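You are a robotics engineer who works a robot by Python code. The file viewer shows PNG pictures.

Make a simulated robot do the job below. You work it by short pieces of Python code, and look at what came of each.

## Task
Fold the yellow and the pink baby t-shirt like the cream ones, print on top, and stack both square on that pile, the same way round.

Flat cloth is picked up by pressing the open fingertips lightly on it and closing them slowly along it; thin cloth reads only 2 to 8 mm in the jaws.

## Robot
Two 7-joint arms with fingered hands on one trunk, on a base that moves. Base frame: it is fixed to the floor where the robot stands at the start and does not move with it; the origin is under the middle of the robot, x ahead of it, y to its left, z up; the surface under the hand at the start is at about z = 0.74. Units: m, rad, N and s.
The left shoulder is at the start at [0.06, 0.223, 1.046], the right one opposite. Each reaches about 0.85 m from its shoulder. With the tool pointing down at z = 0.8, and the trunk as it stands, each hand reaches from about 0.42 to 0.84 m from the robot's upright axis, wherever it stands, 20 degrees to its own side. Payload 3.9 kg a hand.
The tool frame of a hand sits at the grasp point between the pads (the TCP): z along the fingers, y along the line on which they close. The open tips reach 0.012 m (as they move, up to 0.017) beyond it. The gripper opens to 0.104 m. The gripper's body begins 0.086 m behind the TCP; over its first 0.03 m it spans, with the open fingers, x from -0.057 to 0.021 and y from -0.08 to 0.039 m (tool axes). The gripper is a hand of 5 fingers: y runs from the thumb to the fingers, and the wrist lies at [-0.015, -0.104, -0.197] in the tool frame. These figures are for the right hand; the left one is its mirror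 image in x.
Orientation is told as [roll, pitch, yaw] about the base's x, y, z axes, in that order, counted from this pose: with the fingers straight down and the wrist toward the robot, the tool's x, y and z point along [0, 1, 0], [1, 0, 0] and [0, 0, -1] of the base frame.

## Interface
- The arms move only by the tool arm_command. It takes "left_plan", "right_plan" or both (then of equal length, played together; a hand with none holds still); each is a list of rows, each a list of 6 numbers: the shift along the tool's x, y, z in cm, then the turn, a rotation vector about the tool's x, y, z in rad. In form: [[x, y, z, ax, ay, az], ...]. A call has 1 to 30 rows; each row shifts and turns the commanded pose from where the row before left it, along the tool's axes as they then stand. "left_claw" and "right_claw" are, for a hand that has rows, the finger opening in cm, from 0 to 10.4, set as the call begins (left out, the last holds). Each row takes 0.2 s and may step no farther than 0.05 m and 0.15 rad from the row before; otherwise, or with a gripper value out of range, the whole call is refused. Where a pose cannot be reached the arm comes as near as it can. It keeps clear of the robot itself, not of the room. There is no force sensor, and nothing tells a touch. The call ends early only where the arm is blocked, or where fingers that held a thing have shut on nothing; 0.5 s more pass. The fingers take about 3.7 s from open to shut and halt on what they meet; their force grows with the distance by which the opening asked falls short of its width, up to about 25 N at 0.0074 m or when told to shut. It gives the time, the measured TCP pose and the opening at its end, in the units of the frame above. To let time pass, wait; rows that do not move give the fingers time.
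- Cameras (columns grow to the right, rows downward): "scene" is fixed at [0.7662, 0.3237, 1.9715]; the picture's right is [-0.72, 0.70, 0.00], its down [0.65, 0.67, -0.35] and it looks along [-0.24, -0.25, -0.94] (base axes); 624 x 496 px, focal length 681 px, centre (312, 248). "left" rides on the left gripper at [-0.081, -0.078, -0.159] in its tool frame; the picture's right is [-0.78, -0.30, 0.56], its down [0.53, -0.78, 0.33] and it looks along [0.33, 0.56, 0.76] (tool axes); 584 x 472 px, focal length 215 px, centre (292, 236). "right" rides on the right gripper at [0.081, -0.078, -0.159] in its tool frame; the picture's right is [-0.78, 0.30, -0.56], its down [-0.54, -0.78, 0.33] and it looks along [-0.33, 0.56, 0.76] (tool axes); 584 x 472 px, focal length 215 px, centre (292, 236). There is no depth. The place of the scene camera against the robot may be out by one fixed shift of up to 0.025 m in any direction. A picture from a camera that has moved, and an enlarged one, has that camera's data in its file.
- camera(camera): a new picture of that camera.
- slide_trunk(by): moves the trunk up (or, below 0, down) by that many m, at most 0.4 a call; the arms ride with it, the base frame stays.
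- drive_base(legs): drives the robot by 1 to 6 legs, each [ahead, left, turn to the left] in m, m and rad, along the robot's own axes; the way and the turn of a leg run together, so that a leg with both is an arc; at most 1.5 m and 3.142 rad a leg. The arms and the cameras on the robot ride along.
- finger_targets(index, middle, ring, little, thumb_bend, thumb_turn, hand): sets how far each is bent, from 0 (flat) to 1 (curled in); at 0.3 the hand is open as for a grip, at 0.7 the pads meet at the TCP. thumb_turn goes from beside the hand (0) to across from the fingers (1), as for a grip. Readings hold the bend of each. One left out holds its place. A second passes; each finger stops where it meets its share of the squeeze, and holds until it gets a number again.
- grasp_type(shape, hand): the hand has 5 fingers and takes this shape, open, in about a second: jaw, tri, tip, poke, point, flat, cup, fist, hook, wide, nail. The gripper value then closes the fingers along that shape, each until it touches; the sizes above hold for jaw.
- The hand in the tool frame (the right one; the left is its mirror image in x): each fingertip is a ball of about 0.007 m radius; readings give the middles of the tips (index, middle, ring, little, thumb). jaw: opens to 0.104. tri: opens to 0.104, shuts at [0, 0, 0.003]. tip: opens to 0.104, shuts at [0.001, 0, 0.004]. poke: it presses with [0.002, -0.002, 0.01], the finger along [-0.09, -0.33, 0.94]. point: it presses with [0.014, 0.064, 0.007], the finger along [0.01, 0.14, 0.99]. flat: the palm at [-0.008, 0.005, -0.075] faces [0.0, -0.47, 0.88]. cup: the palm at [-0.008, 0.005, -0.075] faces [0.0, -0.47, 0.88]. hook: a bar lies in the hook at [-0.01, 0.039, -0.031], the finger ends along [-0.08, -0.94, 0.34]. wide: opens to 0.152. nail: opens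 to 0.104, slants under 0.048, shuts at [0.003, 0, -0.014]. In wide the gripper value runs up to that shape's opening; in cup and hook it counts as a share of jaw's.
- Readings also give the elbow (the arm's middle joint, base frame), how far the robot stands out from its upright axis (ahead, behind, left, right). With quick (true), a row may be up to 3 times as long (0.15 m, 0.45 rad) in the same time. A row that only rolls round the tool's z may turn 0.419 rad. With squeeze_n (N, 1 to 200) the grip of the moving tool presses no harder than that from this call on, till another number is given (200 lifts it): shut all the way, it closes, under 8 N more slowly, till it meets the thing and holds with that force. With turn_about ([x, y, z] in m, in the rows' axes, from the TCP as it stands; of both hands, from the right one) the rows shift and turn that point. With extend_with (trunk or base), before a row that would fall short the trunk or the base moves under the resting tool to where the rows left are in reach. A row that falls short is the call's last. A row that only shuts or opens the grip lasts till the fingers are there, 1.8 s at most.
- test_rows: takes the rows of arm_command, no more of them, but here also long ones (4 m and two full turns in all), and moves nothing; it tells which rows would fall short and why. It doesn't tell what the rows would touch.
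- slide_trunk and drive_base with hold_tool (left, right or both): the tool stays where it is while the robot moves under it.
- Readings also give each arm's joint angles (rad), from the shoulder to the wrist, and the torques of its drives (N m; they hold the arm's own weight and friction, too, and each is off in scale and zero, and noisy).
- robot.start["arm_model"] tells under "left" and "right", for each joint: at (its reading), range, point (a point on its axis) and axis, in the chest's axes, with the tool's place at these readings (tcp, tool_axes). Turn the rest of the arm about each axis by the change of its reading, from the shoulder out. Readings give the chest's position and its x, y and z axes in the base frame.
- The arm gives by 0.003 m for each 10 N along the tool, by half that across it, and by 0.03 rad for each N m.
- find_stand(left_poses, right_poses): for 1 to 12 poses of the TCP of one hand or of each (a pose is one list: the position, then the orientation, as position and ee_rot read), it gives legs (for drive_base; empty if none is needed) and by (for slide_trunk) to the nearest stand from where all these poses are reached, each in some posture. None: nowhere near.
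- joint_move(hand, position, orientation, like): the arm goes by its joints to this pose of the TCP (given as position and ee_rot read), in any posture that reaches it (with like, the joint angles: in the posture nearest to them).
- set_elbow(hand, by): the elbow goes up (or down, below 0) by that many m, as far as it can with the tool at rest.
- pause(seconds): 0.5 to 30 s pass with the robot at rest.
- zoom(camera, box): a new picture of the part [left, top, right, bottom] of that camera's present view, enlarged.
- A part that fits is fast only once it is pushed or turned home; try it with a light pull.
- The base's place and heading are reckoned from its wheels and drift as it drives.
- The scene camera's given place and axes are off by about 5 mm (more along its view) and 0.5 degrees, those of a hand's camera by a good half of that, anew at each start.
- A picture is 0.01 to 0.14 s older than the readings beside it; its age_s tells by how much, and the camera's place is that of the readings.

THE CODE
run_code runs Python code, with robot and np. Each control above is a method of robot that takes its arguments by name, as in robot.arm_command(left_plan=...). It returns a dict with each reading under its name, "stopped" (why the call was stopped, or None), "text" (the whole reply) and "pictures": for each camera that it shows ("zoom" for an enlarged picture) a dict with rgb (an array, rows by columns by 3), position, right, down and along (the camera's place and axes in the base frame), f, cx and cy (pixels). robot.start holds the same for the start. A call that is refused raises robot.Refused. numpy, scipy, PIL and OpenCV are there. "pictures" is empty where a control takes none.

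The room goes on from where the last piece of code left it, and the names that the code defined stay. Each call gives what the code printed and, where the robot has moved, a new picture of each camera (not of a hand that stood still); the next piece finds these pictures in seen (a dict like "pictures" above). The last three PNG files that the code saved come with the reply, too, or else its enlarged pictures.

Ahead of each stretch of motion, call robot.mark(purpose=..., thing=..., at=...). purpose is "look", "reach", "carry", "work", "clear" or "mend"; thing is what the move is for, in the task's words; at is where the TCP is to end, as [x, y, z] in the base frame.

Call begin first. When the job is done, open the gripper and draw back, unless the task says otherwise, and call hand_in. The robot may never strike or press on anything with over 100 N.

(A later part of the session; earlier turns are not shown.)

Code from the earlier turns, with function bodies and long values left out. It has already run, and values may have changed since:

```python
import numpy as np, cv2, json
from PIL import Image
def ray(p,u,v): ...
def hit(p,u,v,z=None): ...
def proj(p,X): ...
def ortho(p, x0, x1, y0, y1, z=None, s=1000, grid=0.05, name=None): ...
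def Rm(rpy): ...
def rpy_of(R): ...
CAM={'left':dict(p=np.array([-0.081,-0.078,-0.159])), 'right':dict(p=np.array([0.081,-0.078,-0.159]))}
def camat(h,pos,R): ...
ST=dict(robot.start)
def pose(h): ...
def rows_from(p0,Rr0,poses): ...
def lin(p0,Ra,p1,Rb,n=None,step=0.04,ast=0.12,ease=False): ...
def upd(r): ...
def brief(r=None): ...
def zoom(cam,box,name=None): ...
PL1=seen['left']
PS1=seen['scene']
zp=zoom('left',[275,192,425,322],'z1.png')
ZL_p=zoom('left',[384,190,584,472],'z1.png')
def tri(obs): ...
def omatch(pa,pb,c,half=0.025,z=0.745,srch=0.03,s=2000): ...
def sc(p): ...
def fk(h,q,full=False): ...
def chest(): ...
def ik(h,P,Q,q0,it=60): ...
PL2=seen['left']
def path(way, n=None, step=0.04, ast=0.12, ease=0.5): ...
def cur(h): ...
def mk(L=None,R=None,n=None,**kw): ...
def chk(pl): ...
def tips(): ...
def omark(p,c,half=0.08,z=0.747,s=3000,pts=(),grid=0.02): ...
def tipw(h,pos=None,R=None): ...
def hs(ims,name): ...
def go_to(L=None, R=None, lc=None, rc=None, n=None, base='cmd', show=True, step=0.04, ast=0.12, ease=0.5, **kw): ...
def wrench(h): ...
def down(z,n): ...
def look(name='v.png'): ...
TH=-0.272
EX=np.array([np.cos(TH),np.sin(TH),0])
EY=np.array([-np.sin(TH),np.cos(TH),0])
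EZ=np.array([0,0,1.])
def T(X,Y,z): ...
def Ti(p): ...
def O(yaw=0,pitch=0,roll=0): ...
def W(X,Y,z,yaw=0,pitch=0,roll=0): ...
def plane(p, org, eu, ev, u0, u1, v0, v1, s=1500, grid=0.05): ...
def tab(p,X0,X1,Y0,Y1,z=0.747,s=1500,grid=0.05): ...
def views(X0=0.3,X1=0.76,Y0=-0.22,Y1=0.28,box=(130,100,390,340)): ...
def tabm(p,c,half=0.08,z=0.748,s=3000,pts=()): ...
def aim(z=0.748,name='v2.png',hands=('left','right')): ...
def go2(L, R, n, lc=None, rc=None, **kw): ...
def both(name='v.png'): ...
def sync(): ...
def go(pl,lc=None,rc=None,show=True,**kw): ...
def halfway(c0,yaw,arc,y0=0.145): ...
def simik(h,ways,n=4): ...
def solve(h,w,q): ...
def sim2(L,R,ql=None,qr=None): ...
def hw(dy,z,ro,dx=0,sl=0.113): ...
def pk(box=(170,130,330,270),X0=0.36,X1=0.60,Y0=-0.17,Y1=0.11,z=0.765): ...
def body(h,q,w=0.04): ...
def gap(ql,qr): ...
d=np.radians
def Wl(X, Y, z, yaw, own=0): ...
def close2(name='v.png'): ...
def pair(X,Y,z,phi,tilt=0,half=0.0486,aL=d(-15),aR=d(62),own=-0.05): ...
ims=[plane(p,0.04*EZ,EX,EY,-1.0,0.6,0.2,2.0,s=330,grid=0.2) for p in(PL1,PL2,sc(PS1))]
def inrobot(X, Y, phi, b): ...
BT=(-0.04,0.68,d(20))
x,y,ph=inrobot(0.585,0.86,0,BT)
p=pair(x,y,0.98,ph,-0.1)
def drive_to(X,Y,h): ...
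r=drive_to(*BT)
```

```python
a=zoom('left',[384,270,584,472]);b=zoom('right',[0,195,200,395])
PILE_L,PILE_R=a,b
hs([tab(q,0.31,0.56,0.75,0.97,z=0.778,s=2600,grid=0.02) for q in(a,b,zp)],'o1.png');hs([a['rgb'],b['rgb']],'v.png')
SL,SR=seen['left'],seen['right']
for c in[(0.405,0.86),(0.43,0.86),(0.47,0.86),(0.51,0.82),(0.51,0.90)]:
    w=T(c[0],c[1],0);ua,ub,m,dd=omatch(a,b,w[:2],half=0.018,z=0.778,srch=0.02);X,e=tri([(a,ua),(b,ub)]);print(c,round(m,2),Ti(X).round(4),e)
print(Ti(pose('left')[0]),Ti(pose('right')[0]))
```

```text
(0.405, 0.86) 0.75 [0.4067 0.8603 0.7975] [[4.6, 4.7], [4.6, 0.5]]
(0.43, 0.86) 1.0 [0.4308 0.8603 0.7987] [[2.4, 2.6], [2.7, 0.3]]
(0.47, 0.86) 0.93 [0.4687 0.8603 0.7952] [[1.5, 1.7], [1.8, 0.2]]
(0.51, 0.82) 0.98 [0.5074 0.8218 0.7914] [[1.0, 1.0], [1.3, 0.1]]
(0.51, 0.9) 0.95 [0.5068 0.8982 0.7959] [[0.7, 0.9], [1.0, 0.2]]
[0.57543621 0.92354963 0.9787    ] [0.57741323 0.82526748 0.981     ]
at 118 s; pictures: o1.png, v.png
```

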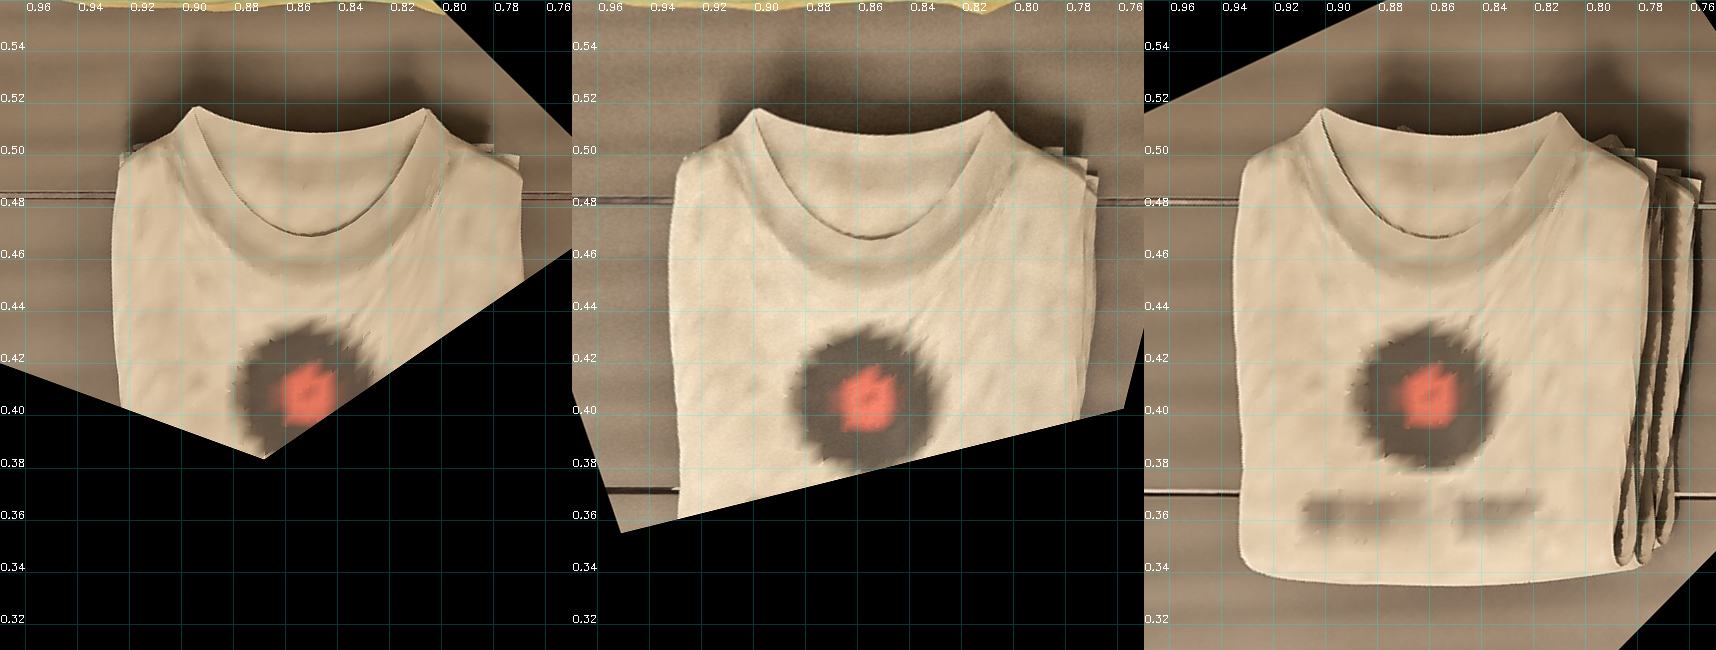

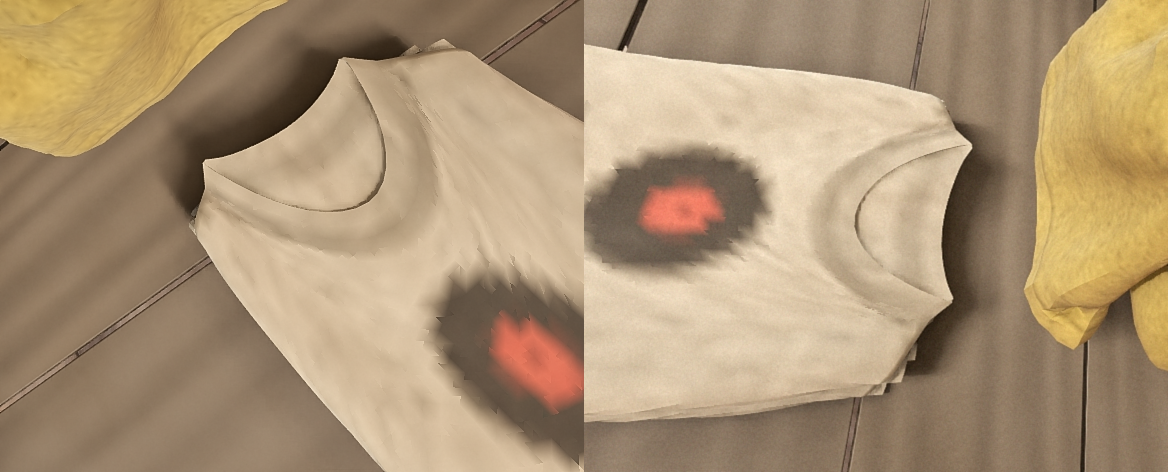

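```python
a2=zoom('left',[430,140,530,225]);b2=zoom('right',[180,380,280,465])
c=Ti(hit(SL,470,187,0.745));print(c)
w=T(c[0],c[1],0);ua,ub,m,dd=omatch(a2,b2,w[:2],half=0.02,z=0.745,srch=0.02);X,e=tri([(a2,ua),(b2,ub)]);print(round(m,2),dd,Ti(X).round(4),e)
ua,ub,m,dd=omatch(a2,ZL_p,w[:2],half=0.02,z=0.745,srch=0.02);print('drift vs first stand',m,Ti(dd))
print([Ti(q['position']).round(3) for q in(a,b,zp)])
for z in(0.78,0.79,0.80):
    print(z,[Ti(hit(q,*proj(q,T(*xy,0.778)),z)).round(4)[:2] for q,xy in((a,(0.408,0.851)),(b,(0.406,0.8565)),(zp,(0.406,0.860)))])
```

```text
[0.64618383 0.67329863 0.745     ]
0.96 [-0.001  0.   ] [0.6469 0.6722 0.7426] [[1.1, 1.0], [1.6, -0.1]]
drift vs first stand 0.9441412091255188 [-0.00275538 -0.00128759  0.        ]
[array([0.458, 0.865, 1.123]), array([0.452, 0.784, 1.124]), array([0.436, 0.65 , 1.161])]
0.78 [array([0.4083, 0.8511]), array([0.4063, 0.8561]), array([0.4061, 0.859 ])]
0.79 [array([0.4098, 0.8515]), array([0.4076, 0.854 ]), array([0.4069, 0.8535])]
0.8 [array([0.4112, 0.8519]), array([0.4089, 0.8519]), array([0.4077, 0.848 ])]
at 118 s; pictures: 201_zoom.png, 202_zoom.png
```

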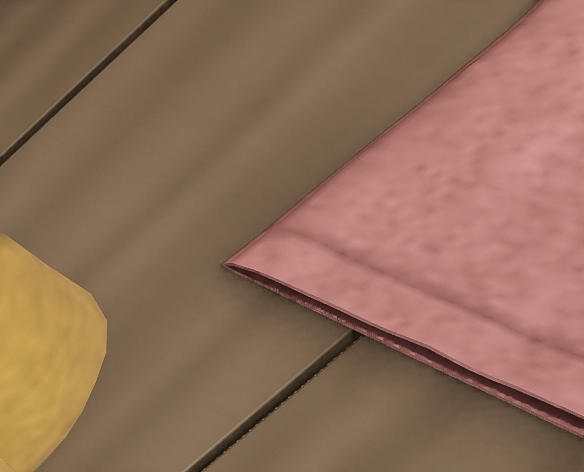

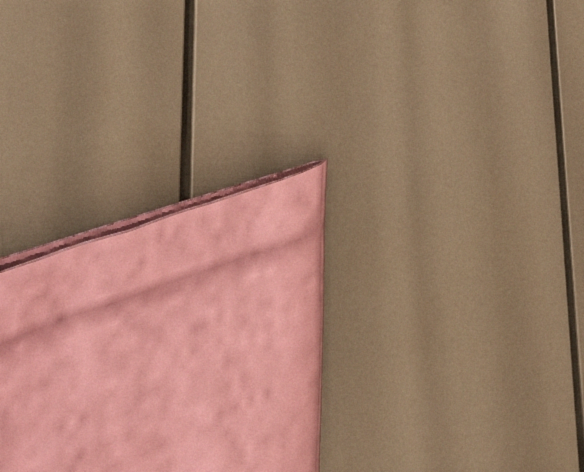

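```python
ps=[pair(0.548,0.849,0.95,0,-0.15),pair(0.50,0.849,0.935,0,-0.2),pair(0.455,0.849,0.905,0,-0.2)]
ps2=[pair(0.415,0.849,0.865,0,-0.15),pair(0.392,0.849,0.835,0,-0.08),pair(0.381,0.849,0.82,0,0)]
go2([p[0] for p in ps+ps2],[p[1] for p in ps+ps2],24,test=True)
robot.mark(purpose='carry',thing='folded yellow t-shirt',at=list(T(0.381,0.849,0.82)))
go2([p[0] for p in ps],[p[1] for p in ps],12);close2()
```

```text
left_plan 24 max step 1.42 0.03
right_plan 24 max step 1.42 0.03
every row is in reach
left fingertips at the last pose, as now bent (base frame): [[0.618, 0.75, 0.816], [0.626, 0.766, 0.816], [0.63, 0.781, 0.82], [0.639, 0.794, 0.833], [0.607, 0.763, 0.818]]
right fingertips at the last pose, as now bent (base frame): [[0.59, 0.684, 0.816], [0.6, 0.672, 0.815], [0.61, 0.659, 0.819], [0.621, 0.649, 0.832], [0.583, 0.671, 0.818]]
t 121.1 stop None
left [0.6792, 0.7422, 0.9046] [0.052, -0.243, -0.541] w 0.008 elb [0.43, 1.113, 1.046]
right [0.6531, 0.6483, 0.9042] [-0.178, -0.14, 0.824] w 0.0068 elb [0.49, 0.273, 1.112]
at 121 s; pictures: scene, right, left, v.png
```

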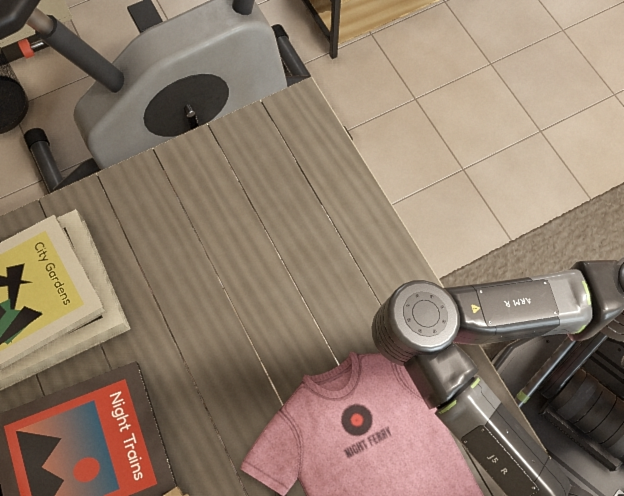

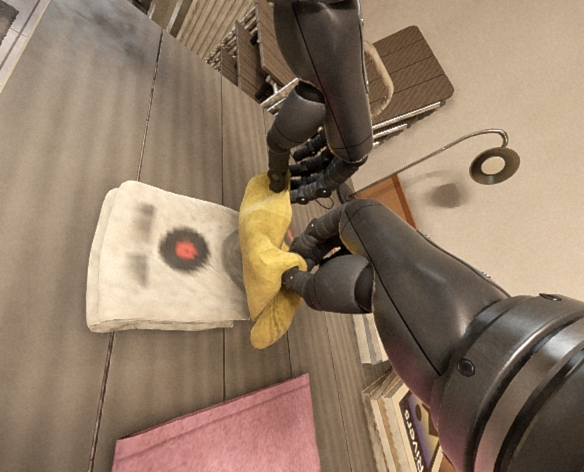

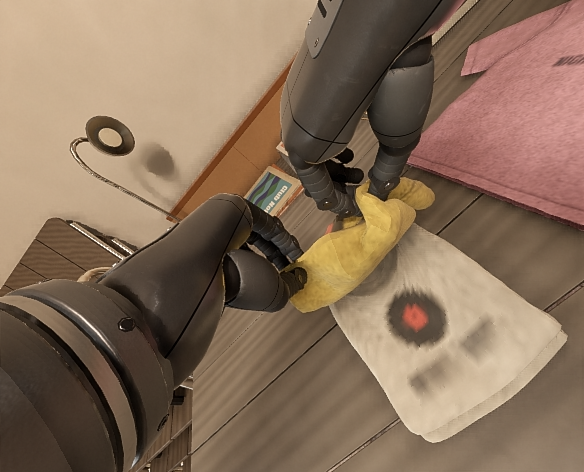

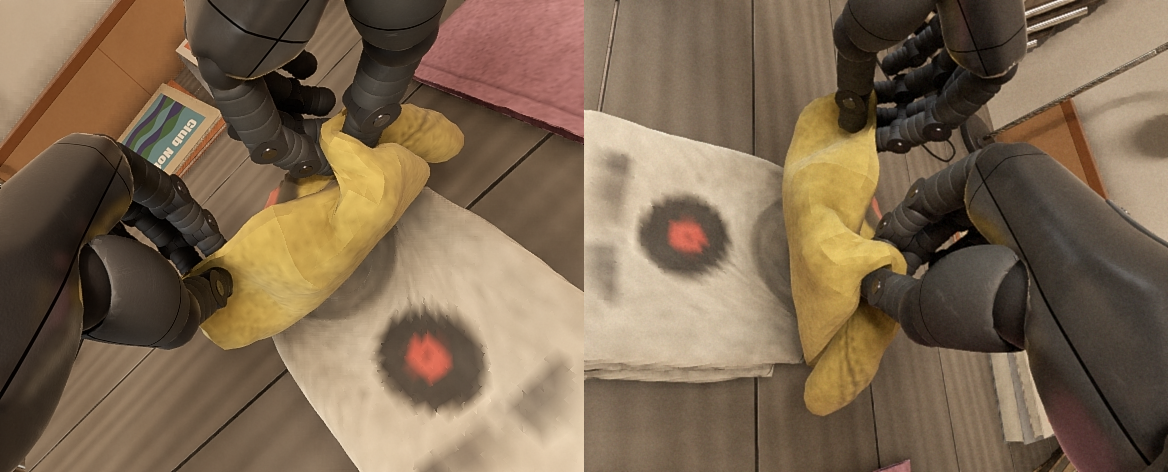

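```python
go2([p[0] for p in ps2],[p[1] for p in ps2],10)
a=zoom('left',[200,100,480,400]);b=zoom('right',[150,130,430,410]);hs([a['rgb'],b['rgb']],'v.png')
hs([tab(q,0.29,0.58,0.72,0.98,z=0.805,s=2200,grid=0.02) for q in(a,b)],'o1.png');tips()
```

```text
t 123.9 stop None
left [0.608, 0.7616, 0.8195] [0.0, -0.052, -0.536] w 0.008 elb [0.413, 1.13, 1.016]
right [0.5825, 0.6682, 0.8195] [-0.002, -0.056, 0.808] w 0.0068 elb [0.504, 0.282, 1.062]
left tips tool [[-0.0052, 0.015, 0.004], [0.0117, 0.0139, 0.0039], [0.0276, 0.0101, 0.0005], [0.0435, 0.012, -0.0125], [-0.0002, -0.0018, 0.001]]
   base [[0.6184, 0.7494, 0.8163], [0.6261, 0.7645, 0.8163], [0.6308, 0.7802, 0.8195], [0.64, 0.7932, 0.8326], [0.6064, 0.7623, 0.8184]] bend [0.64, 0.65, 0.68, 0.69, 0.74, 1.0] tq [13.86, 2.36, 7.51, 1.06, -0.41, 0.72, -0.08]
right tips tool [[0.0052, 0.0175, 0.0033], [-0.0114, 0.0151, 0.0042], [-0.0275, 0.0131, 0.0004], [-0.0422, 0.0141, -0.013], [0.001, 0.0031, 0.0008]]
   base [[0.5909, 0.6846, 0.8172], [0.6013, 0.6714, 0.8162], [0.6114, 0.6587, 0.8199], [0.6222, 0.6487, 0.8334], [0.5839, 0.6712, 0.8189]] bend [0.63, 0.64, 0.66, 0.67, 0.7, 1.0] tq [11.96, 0.64, 5.42, 0.59, -0.42, 0.4, 0.02]
at 124 s; pictures: scene, right, left, v.png, o1.png
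```

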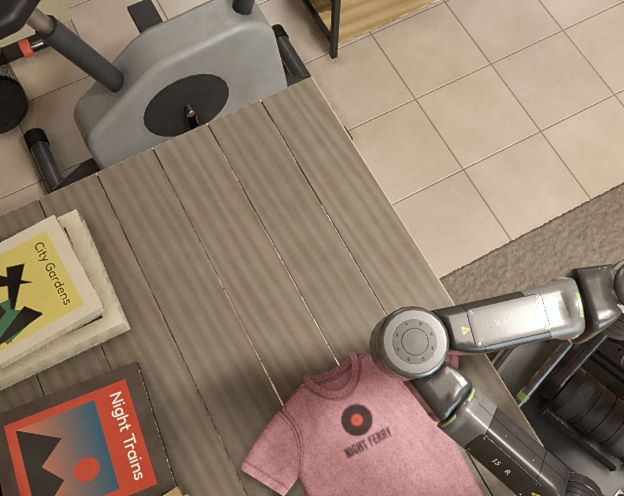

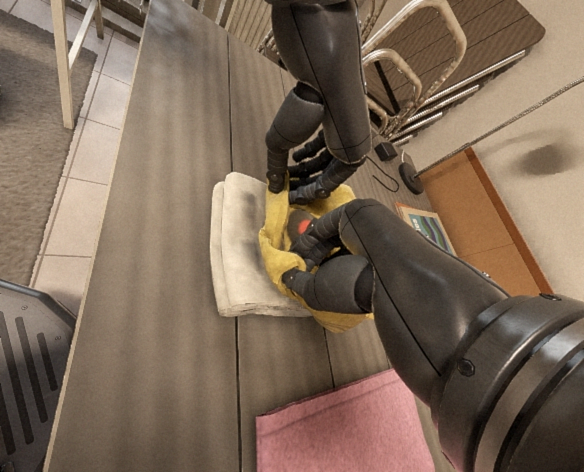

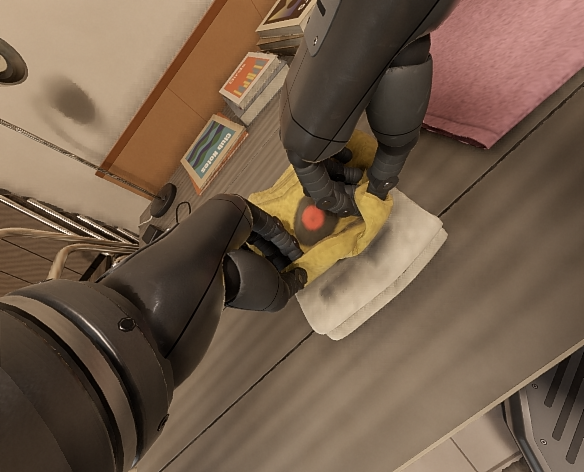

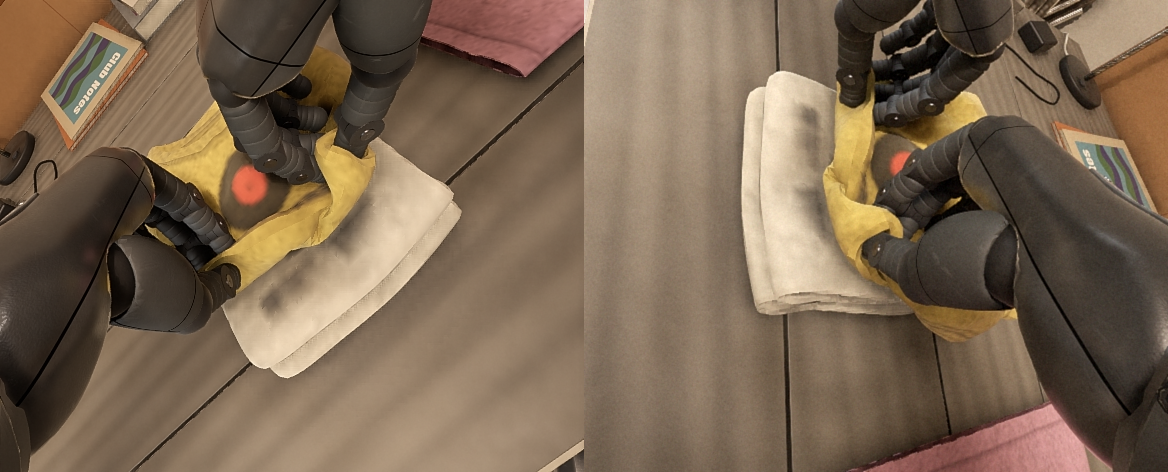

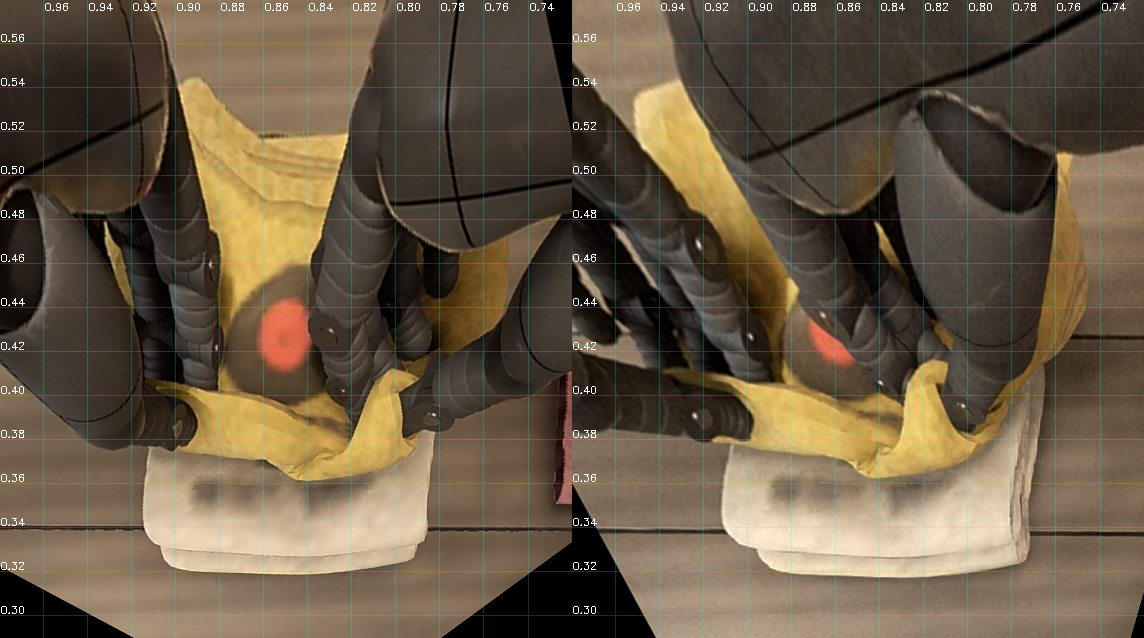

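```python
def back(w,dy,dz=0):
    R=Rm(w[1]);v=R[:,1].copy();v[2]=0;v/=np.linalg.norm(v);return (w[0]+dy*v+dz*EZ,w[1])
p=pair(0.377,0.851,0.818,0)
go2([p[0]],[p[1]],2)
robot.mark(purpose='clear',thing='folded yellow t-shirt',at=list(T(0.37,0.85,0.90)))
q=[back(p[0],-0.014,0.002),back(p[1],-0.014,0.002)]
go2([q[0]],[q[1]],7,lc=4.2,rc=4.2,ease=0);close2('v0.png')
go2([back(q[0],0,0.03),Wl(0.42,0.95,0.93,d(-15))],[back(q[1],0,0.03),Wl(0.42,0.73,0.93,d(50))],8)
a=zoom('left',[280,100,560,400]);b=zoom('right',[60,100,340,380]);hs([a['rgb'],b['rgb']],'v.png')
hs([tab(q,0.29,0.58,0.72,0.98,z=0.82,s=2200,grid=0.02) for q in(a,b)],'o1.png')
```

```text
t 125.3 stop None
left [0.6051, 0.7647, 0.8173] [0.002, -0.052, -0.536] w 0.008 elb [0.41, 1.133, 1.014]
right [0.5795, 0.6714, 0.817] [0.0, -0.056, 0.808] w 0.0068 elb [0.506, 0.285, 1.06]
t 127.2 stop None
left [0.5929, 0.7719, 0.8193] [0.0, -0.052, -0.536] w 0.0433 elb [0.401, 1.141, 1.015]
right [0.5697, 0.6611, 0.8188] [0.0, -0.054, 0.81] w 0.0431 elb [0.499, 0.274, 1.059]
t 129.6 stop None
left [0.659, 0.8018, 0.9301] [0.002, -0.003, -0.537] w 0.0433 elb [0.409, 1.134, 1.073]
right [0.6, 0.5899, 0.9286] [0.003, -0.007, 0.602] w 0.0431 elb [0.448, 0.226, 1.121]
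at 130 s; pictures: scene, right, left, v0.png, v.png, o1.png
```

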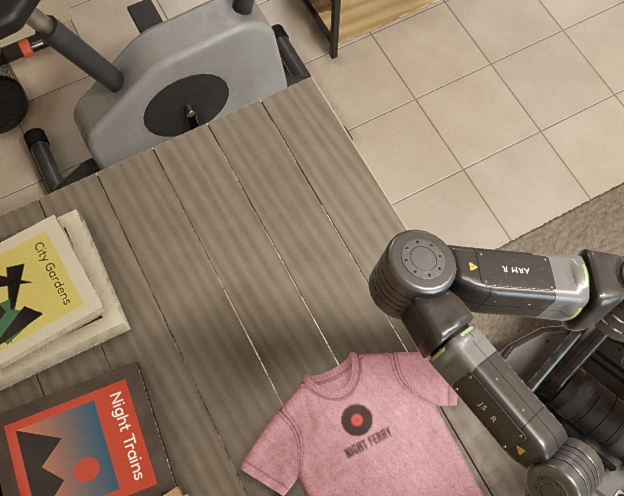

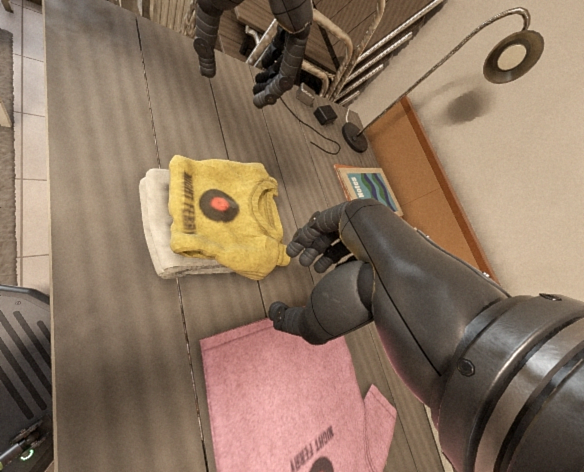

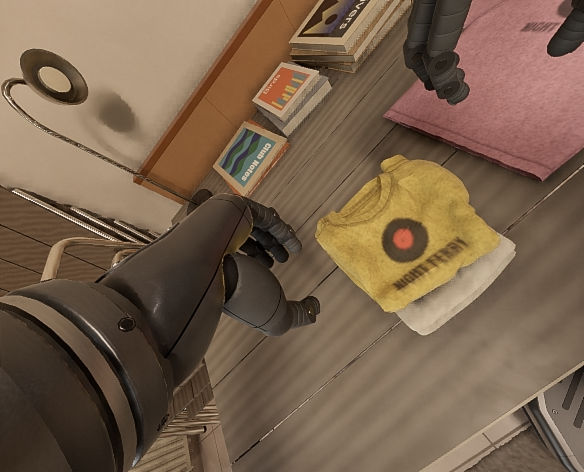

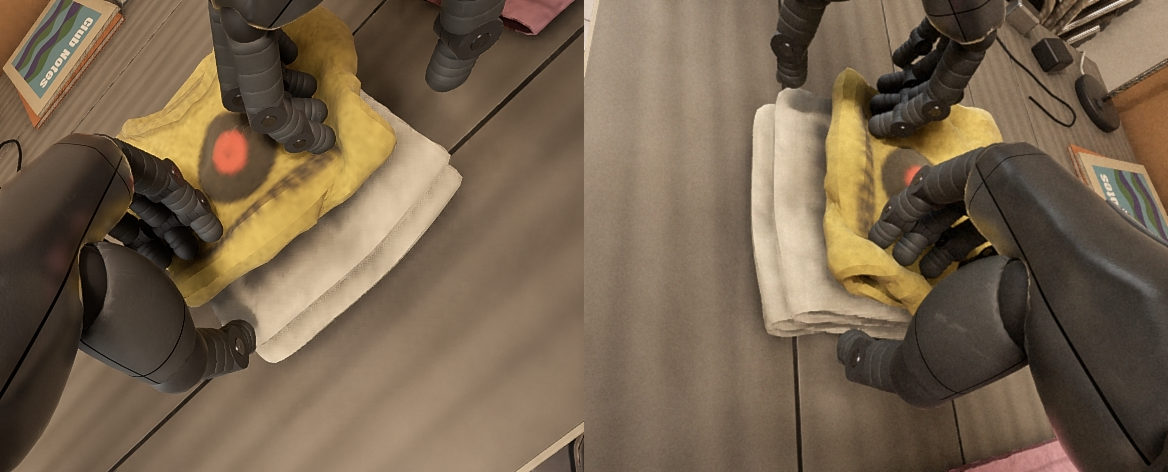

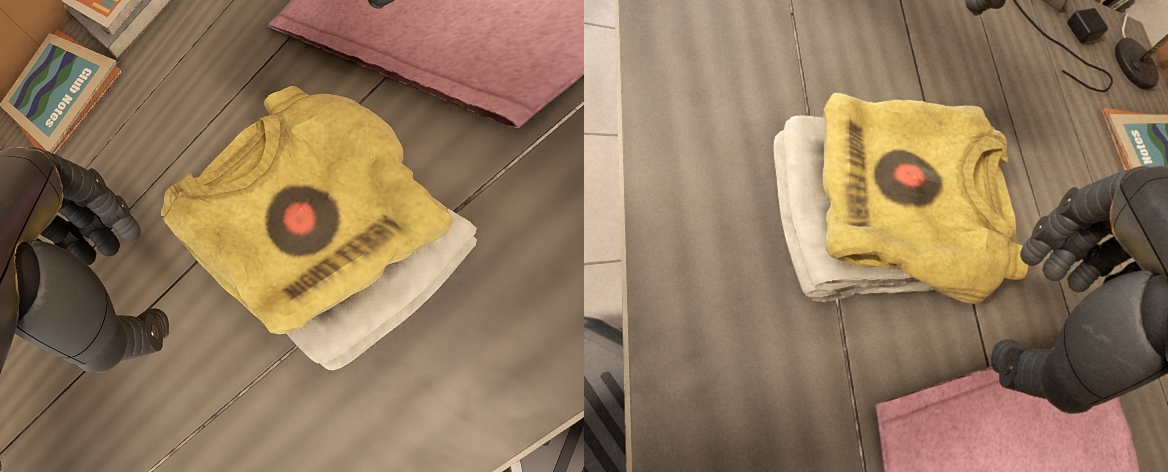

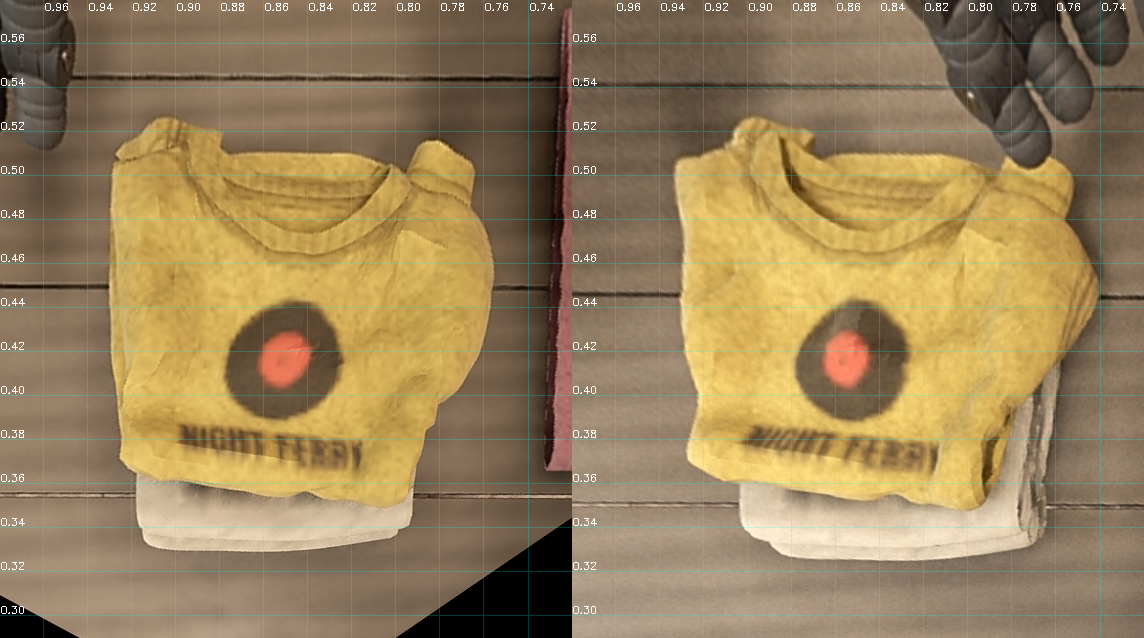

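```python
a=zoom('left',[365,140,515,275]);b=zoom('right',[165,195,305,305]);hs([a['rgb'],b['rgb']],'v.png')
A=zoom('left',[300,140,530,345]);B=zoom('right',[130,130,310,300])
for c in[(0.415,0.852),(0.378,0.88),(0.372,0.83),(0.47,0.85),(0.50,0.81),(0.515,0.90),(0.505,0.775),(0.47,0.785),(0.44,0.765),(0.41,0.78),(0.355,0.80),(0.37,0.92),(0.505,0.925)]:
    w=T(c[0],c[1],0);ua,ub,m,dd=omatch(A,B,w[:2],half=0.011,z=0.82,srch=0.02);X,e=tri([(A,ua),(B,ub)]);print(c,round(m,2),Ti(X).round(3),e)
```

```text
(0.415, 0.852) 0.92 [0.412 0.853 0.827] [[0.2, 0.1], [0.2, -0.0]]
(0.378, 0.88) 0.94 [0.376 0.88  0.826] [[0.4, 0.4], [0.6, -0.0]]
(0.372, 0.83) 0.94 [0.372 0.829 0.817] [[0.4, 0.3], [0.5, -0.0]]
(0.47, 0.85) 0.82 [0.465 0.851 0.83 ] [[-0.3, -0.4], [-0.5, 0.1]]
(0.5, 0.81) 0.71 [0.513 0.803 0.796] [[2.3, 2.2], [3.4, -0.7]]
(0.515, 0.9) 0.53 [0.487 0.899 0.847] [[8.7, 8.1], [12.0, -3.1]]
(0.505, 0.775) 0.83 [0.489 0.787 0.852] [[-5.2, -6.2], [-8.3, 1.3]]
(0.47, 0.785) 0.9 [0.466 0.788 0.828] [[-0.1, -0.2], [-0.2, 0.0]]
(0.44, 0.765) 0.83 [0.436 0.765 0.819] [[6.8, 5.3], [8.7, -1.9]]
(0.41, 0.78) 0.71 [0.409 0.78  0.819] [[1.5, 1.2], [2.0, -0.3]]
(0.355, 0.8) 0.75 [0.362 0.8   0.827] [[-16.8, -15.6], [-21.7, -0.3]]
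(0.37, 0.92) 0.86 [0.37  0.92  0.824] [[-0.5, -0.6], [-0.8, -0.1]]
(0.505, 0.925) 0.73 [0.496 0.924 0.828] [[3.2, 3.3], [4.8, -0.9]]
at 130 s; pictures: v.png
```

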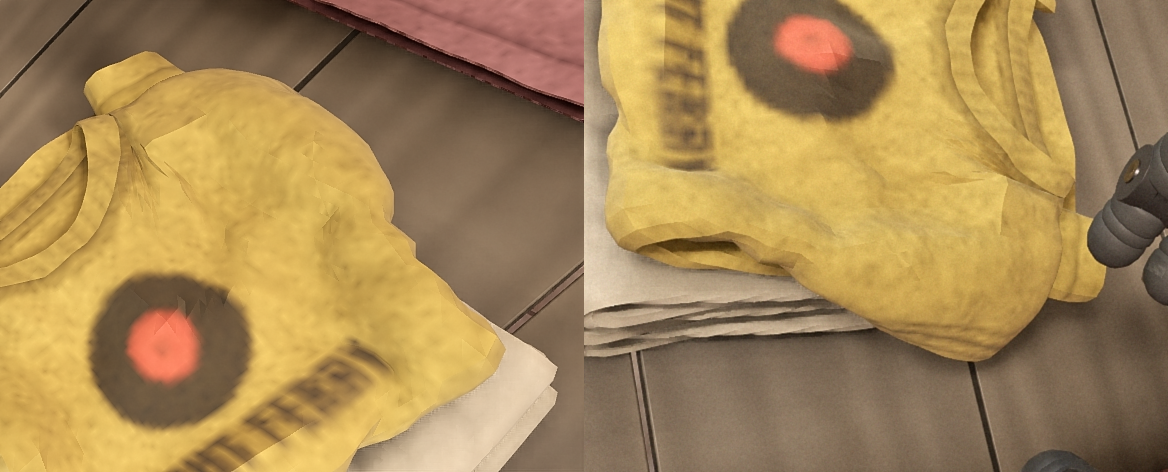

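```python
sync()
def attip(X,Y,z,yaw,own,tip):
    w=Wl(X,Y,z,yaw,own);return (w[0]-Rm(w[1])@np.array(tip),w[1])
tipF=[-0.011,0.106,-0.02]
for yaw in(90,75):
  for own in(-0.2,-0.35):
    ws=[attip(0.46,0.70,0.80,d(yaw),own,tipF),attip(0.46,0.79,0.825,d(yaw),own,tipF)]
    q=ST['right_joint angles']
    for w in ws:
        q,e,mg=solve('right',w,q);cp,cR=chest();P,Q,pts,_=fk('right',q,True)
        print(yaw,own,Ti(w[0]).round(3),round(e,4),round(mg,2),q.round(2),'wrist',Ti(cp+cR@pts[5]).round(2),'cam',Ti(w[0]+Rm(w[1])@CAM['right']['p']).round(3))
```

```text
90 -0.2 [0.449 0.6   0.759] 0.0 0.5 [ 1.68  1.4  -1.87  2.01  2.13 -0.61 -1.04] wrist [0.46 0.46 0.93] cam [0.368 0.492 0.9  ]
90 -0.2 [0.449 0.69  0.784] 0.0 0.48 [ 1.78  1.16 -1.89  2.03  1.9  -0.52 -0.62] wrist [0.46 0.55 0.96] cam [0.368 0.582 0.925]
90 -0.35 [0.449 0.607 0.745] 0.0 0.38 [ 1.54  1.4  -1.83  1.95  2.49 -0.54 -1.44] wrist [0.46 0.44 0.89] cam [0.368 0.479 0.868]
90 -0.35 [0.449 0.697 0.77 ] 0.0 0.52 [ 1.69  1.18 -1.91  2.    2.23 -0.38 -1.03] wrist [0.46 0.53 0.92] cam [0.368 0.569 0.893]
75 -0.2 [0.424 0.606 0.759] 0.0 0.28 [ 1.73  1.48 -1.97  2.24  1.54 -0.41 -0.32] wrist [0.4  0.47 0.93] cam [0.317 0.522 0.9  ]
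75 -0.2 [0.424 0.696 0.784] 0.0 0.26 [ 1.75  1.2  -1.9   2.25  1.11 -0.49  0.31] wrist [0.4  0.56 0.96] cam [0.317 0.612 0.925]
75 -0.35 [0.425 0.613 0.745] 0.0 0.33 [ 1.65  1.49 -2.03  2.19  1.96 -0.19 -0.83] wrist [0.4  0.45 0.89] cam [0.314 0.51  0.868]
75 -0.35 [0.425 0.703 0.77 ] 0.0 0.29 [ 1.58  1.23 -1.85  2.23  0.88 -0.29  0.4 ] wrist [0.4  0.54 0.92] cam [0.314 0.6   0.893]
at 130 s; pictures: none, as the robot has not moved
```

```python
robot.mark(purpose='mend',thing='folded yellow t-shirt',at=list(T(0.449,0.69,0.785)))
r=upd(robot.grasp_type(shape='flat',hand='right'));print(r['right_fingertips'],r['right_bend'],r['right_position']);sync()
zoom('right',[150,100,450,400],'z1.png');
```

```text
[[0.0111, 0.0925, -0.0201], [-0.0112, 0.104, -0.0169], [-0.033, 0.0941, -0.0197], [-0.0538, 0.0713, -0.0306], [0.0475, 0.0522, -0.0454]] [0.04, 0.02, 0.03, 0.08, 0.34, 0.19] [0.6002, 0.5902, 0.9283]
at 131 s; pictures: scene, right, z1.png
```

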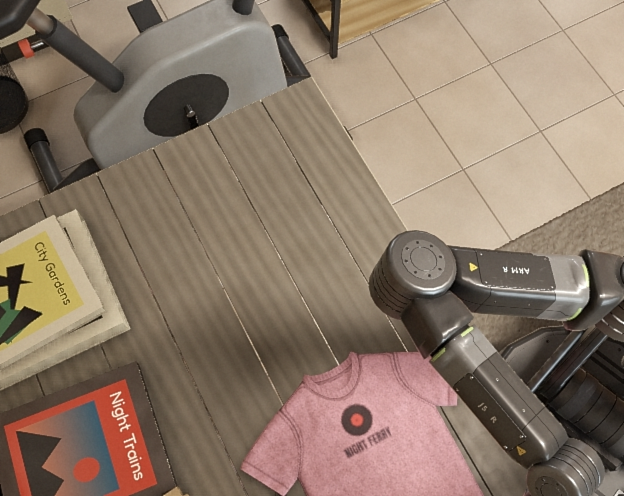

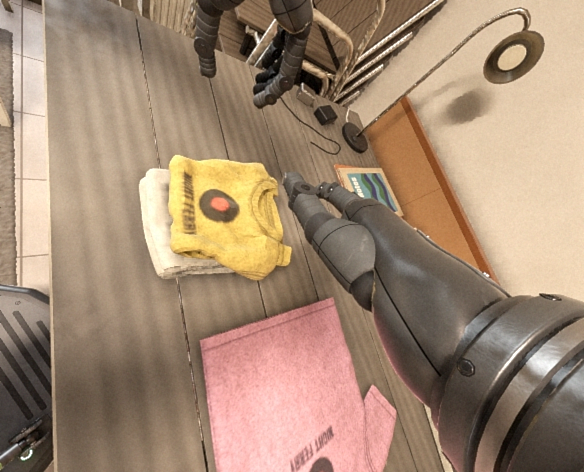

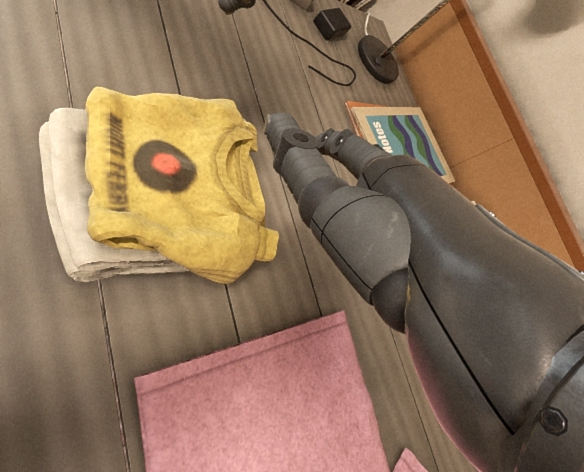

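```python
tipF=[-0.011,0.104,-0.017]
R1=[attip(0.47,0.70,0.87,d(72),-0.12,tipF),attip(0.465,0.69,0.78,d(88),-0.28,tipF)]
go_to(R=R1,test=True)
go_to(R=R1,step=0.035)
b=zoom('right',[180,90,340,230],'z1.png')
```

```text
right_plan 9 max step 3.47 0.098
every row is in reach
right fingertips at the last pose, as now bent (base frame): [[0.609, 0.534, 0.781], [0.633, 0.538, 0.781], [0.65, 0.522, 0.781], [0.663, 0.492, 0.785], [0.561, 0.502, 0.794]]
t 133.6 stop None
left [0.6593, 0.8022, 0.9296] [0.002, -0.004, -0.536] w 0.0433 elb [0.407, 1.135, 1.078]
right [0.5935, 0.4505, 0.7364] [-0.002, -0.276, 1.26] w 0.0 elb [0.322, 0.142, 1.03]
at 134 s; pictures: scene, right, z1.png
```

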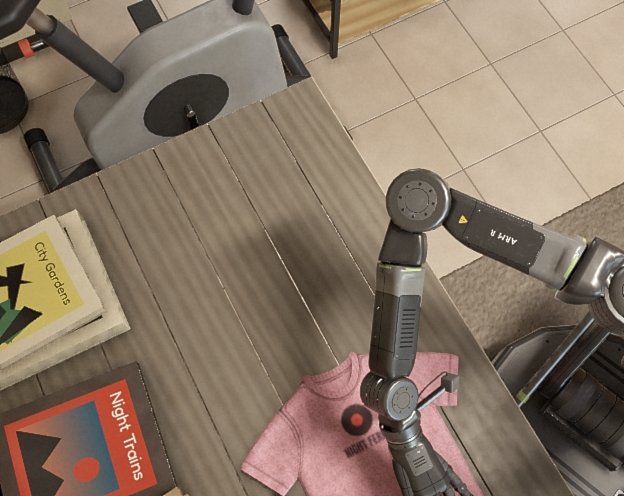

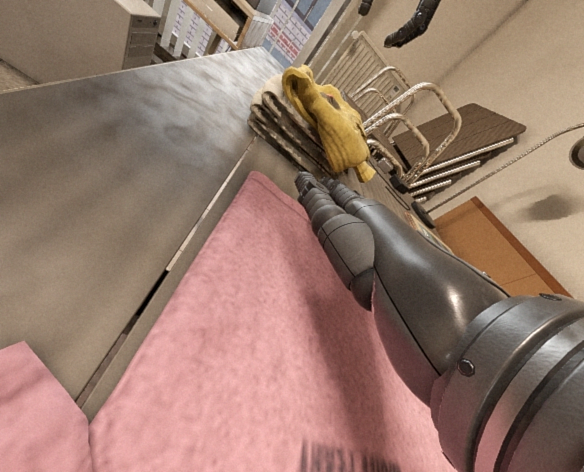

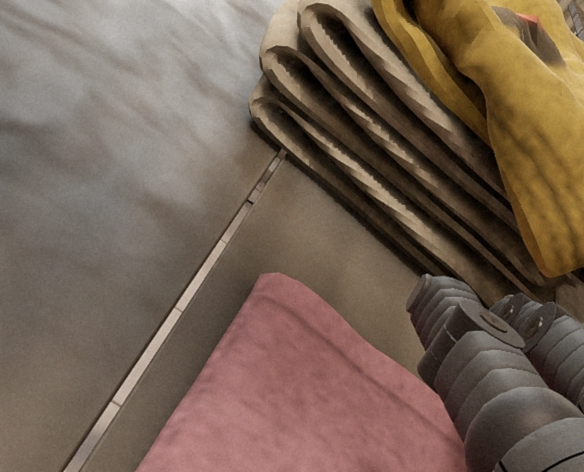

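```python
b=zoom('right',[240,55,400,200],'z1.png')
Image.fromarray(plane(b,0.765*EY,EZ,-EX,0.72,0.86,-0.56,-0.31,s=4000,grid=0.02)).save('o1.png')
print(Ti(b['position']))
```

```text
[0.36499122 0.4780326  0.8688    ]
at 134 s; pictures: z1.png, o1.png
```

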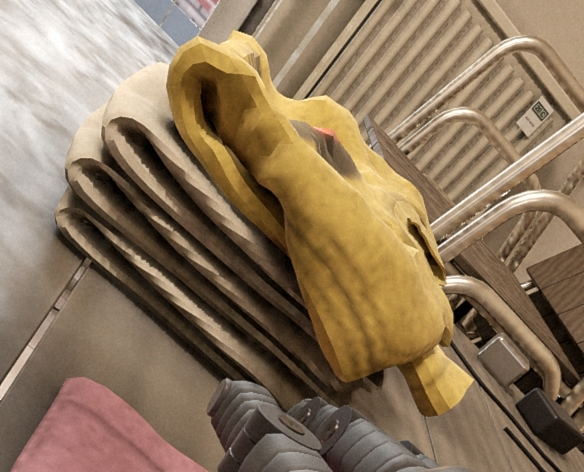

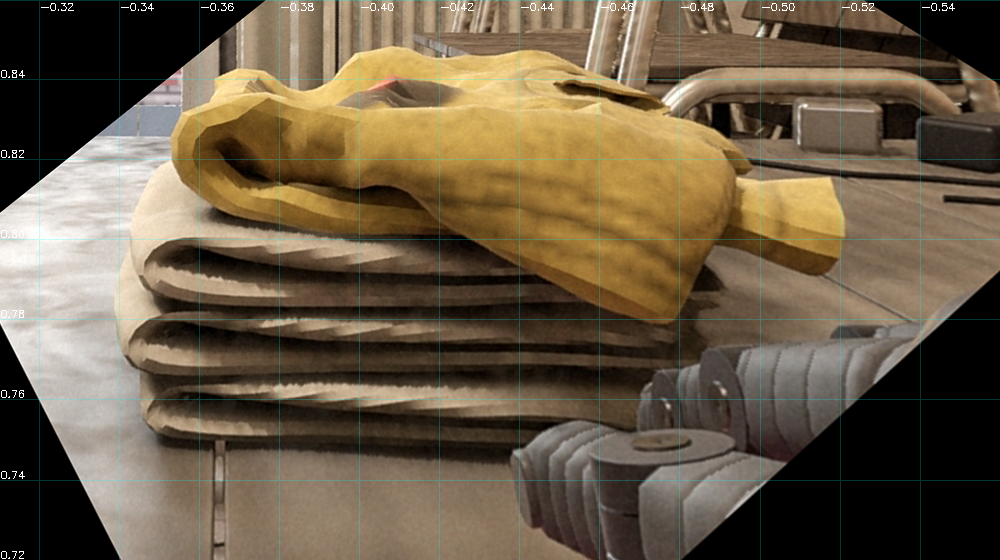

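```python
def tk(Y,z,X=0.468,own=-0.28): return attip(X,Y,z,d(88),own,tipF)
def side():
    b=zoom('right',[225,95,405,260]);a=zoom('left',[310,110,540,330])
    hs([a['rgb'],cv2.rotate(b['rgb'],cv2.ROTATE_90_COUNTERCLOCKWISE) if False else b['rgb']],'v.png')
    i1=plane(b,0.765*EY,EZ,-EX,0.74,0.88,-0.56,-0.31,s=2400,grid=0.02);i2=tab(a,0.32,0.55,0.70,0.95,z=0.825,s=2400,grid=0.02)
    Image.fromarray(np.vstack([i1,i2])).save('o1.png')
robot.mark(purpose='mend',thing='folded yellow t-shirt',at=list(tk(0.82,0.824)[0]))
go_to(R=[tk(0.735,0.785),tk(0.757,0.79),tk(0.762,0.807),tk(0.77,0.821)],n=10,ease=0.3);side()
```

```text
t 136.1 stop None
left [0.6592, 0.8021, 0.9298] [0.002, -0.004, -0.536] w 0.0433 elb [0.407, 1.135, 1.077]
right [0.6174, 0.5268, 0.7777] [-0.002, -0.276, 1.26] w 0.0 elb [0.38, 0.165, 1.047]
at 136 s; pictures: scene, right, v.png, o1.png
```

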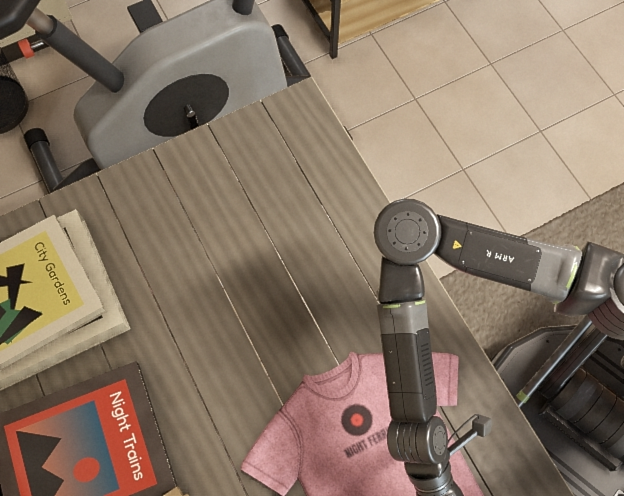

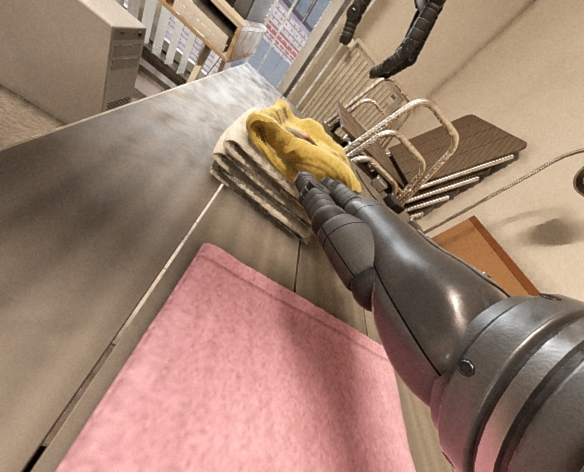

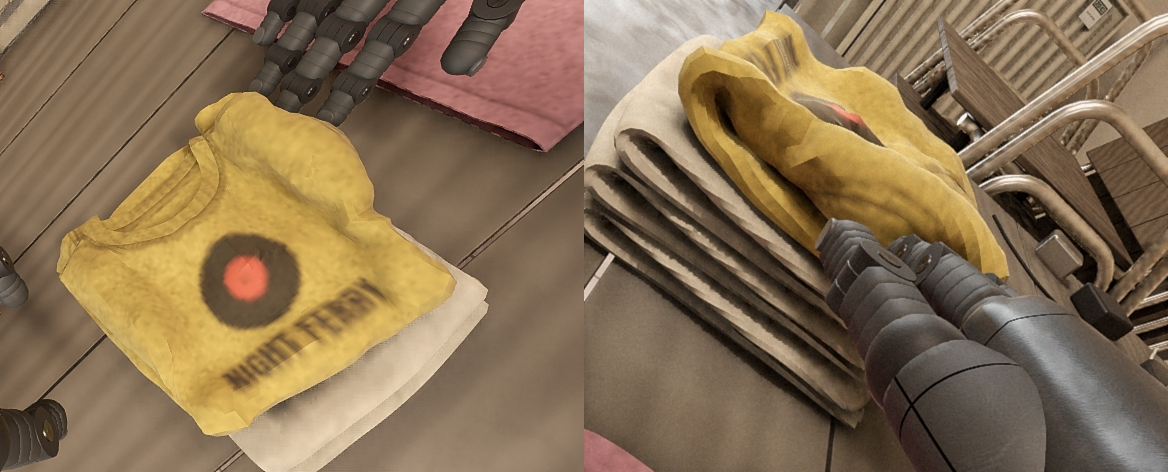

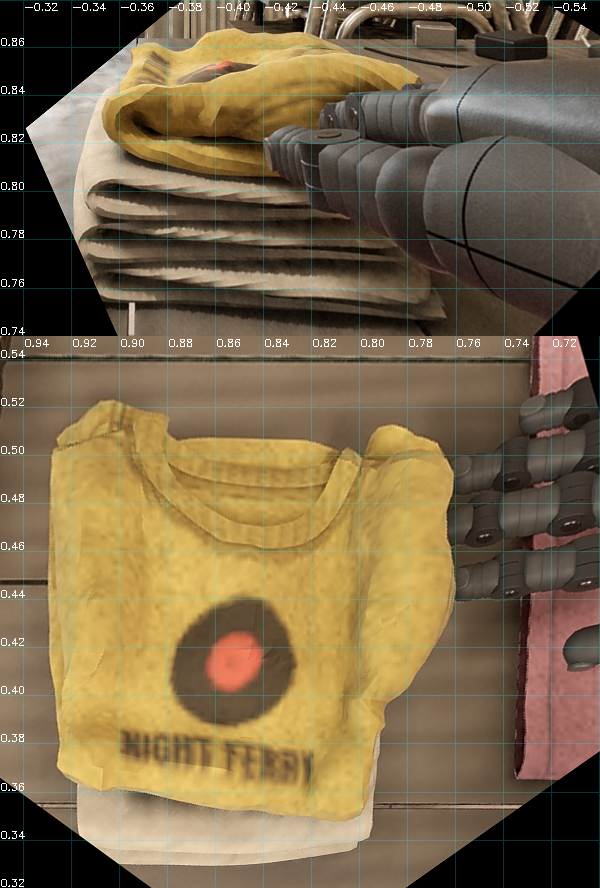

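```python
go_to(R=[tk(0.785,0.823),tk(0.80,0.823)],n=6,ease=0.3);side()
```

```text
t 138.1 stop None
left [0.6593, 0.8022, 0.9296] [0.002, -0.004, -0.536] w 0.0433 elb [0.408, 1.135, 1.077]
right [0.6261, 0.5563, 0.7792] [0.0, -0.278, 1.26] w 0.0 elb [0.408, 0.182, 1.053]
at 138 s; pictures: scene, right, v.png, o1.png
```

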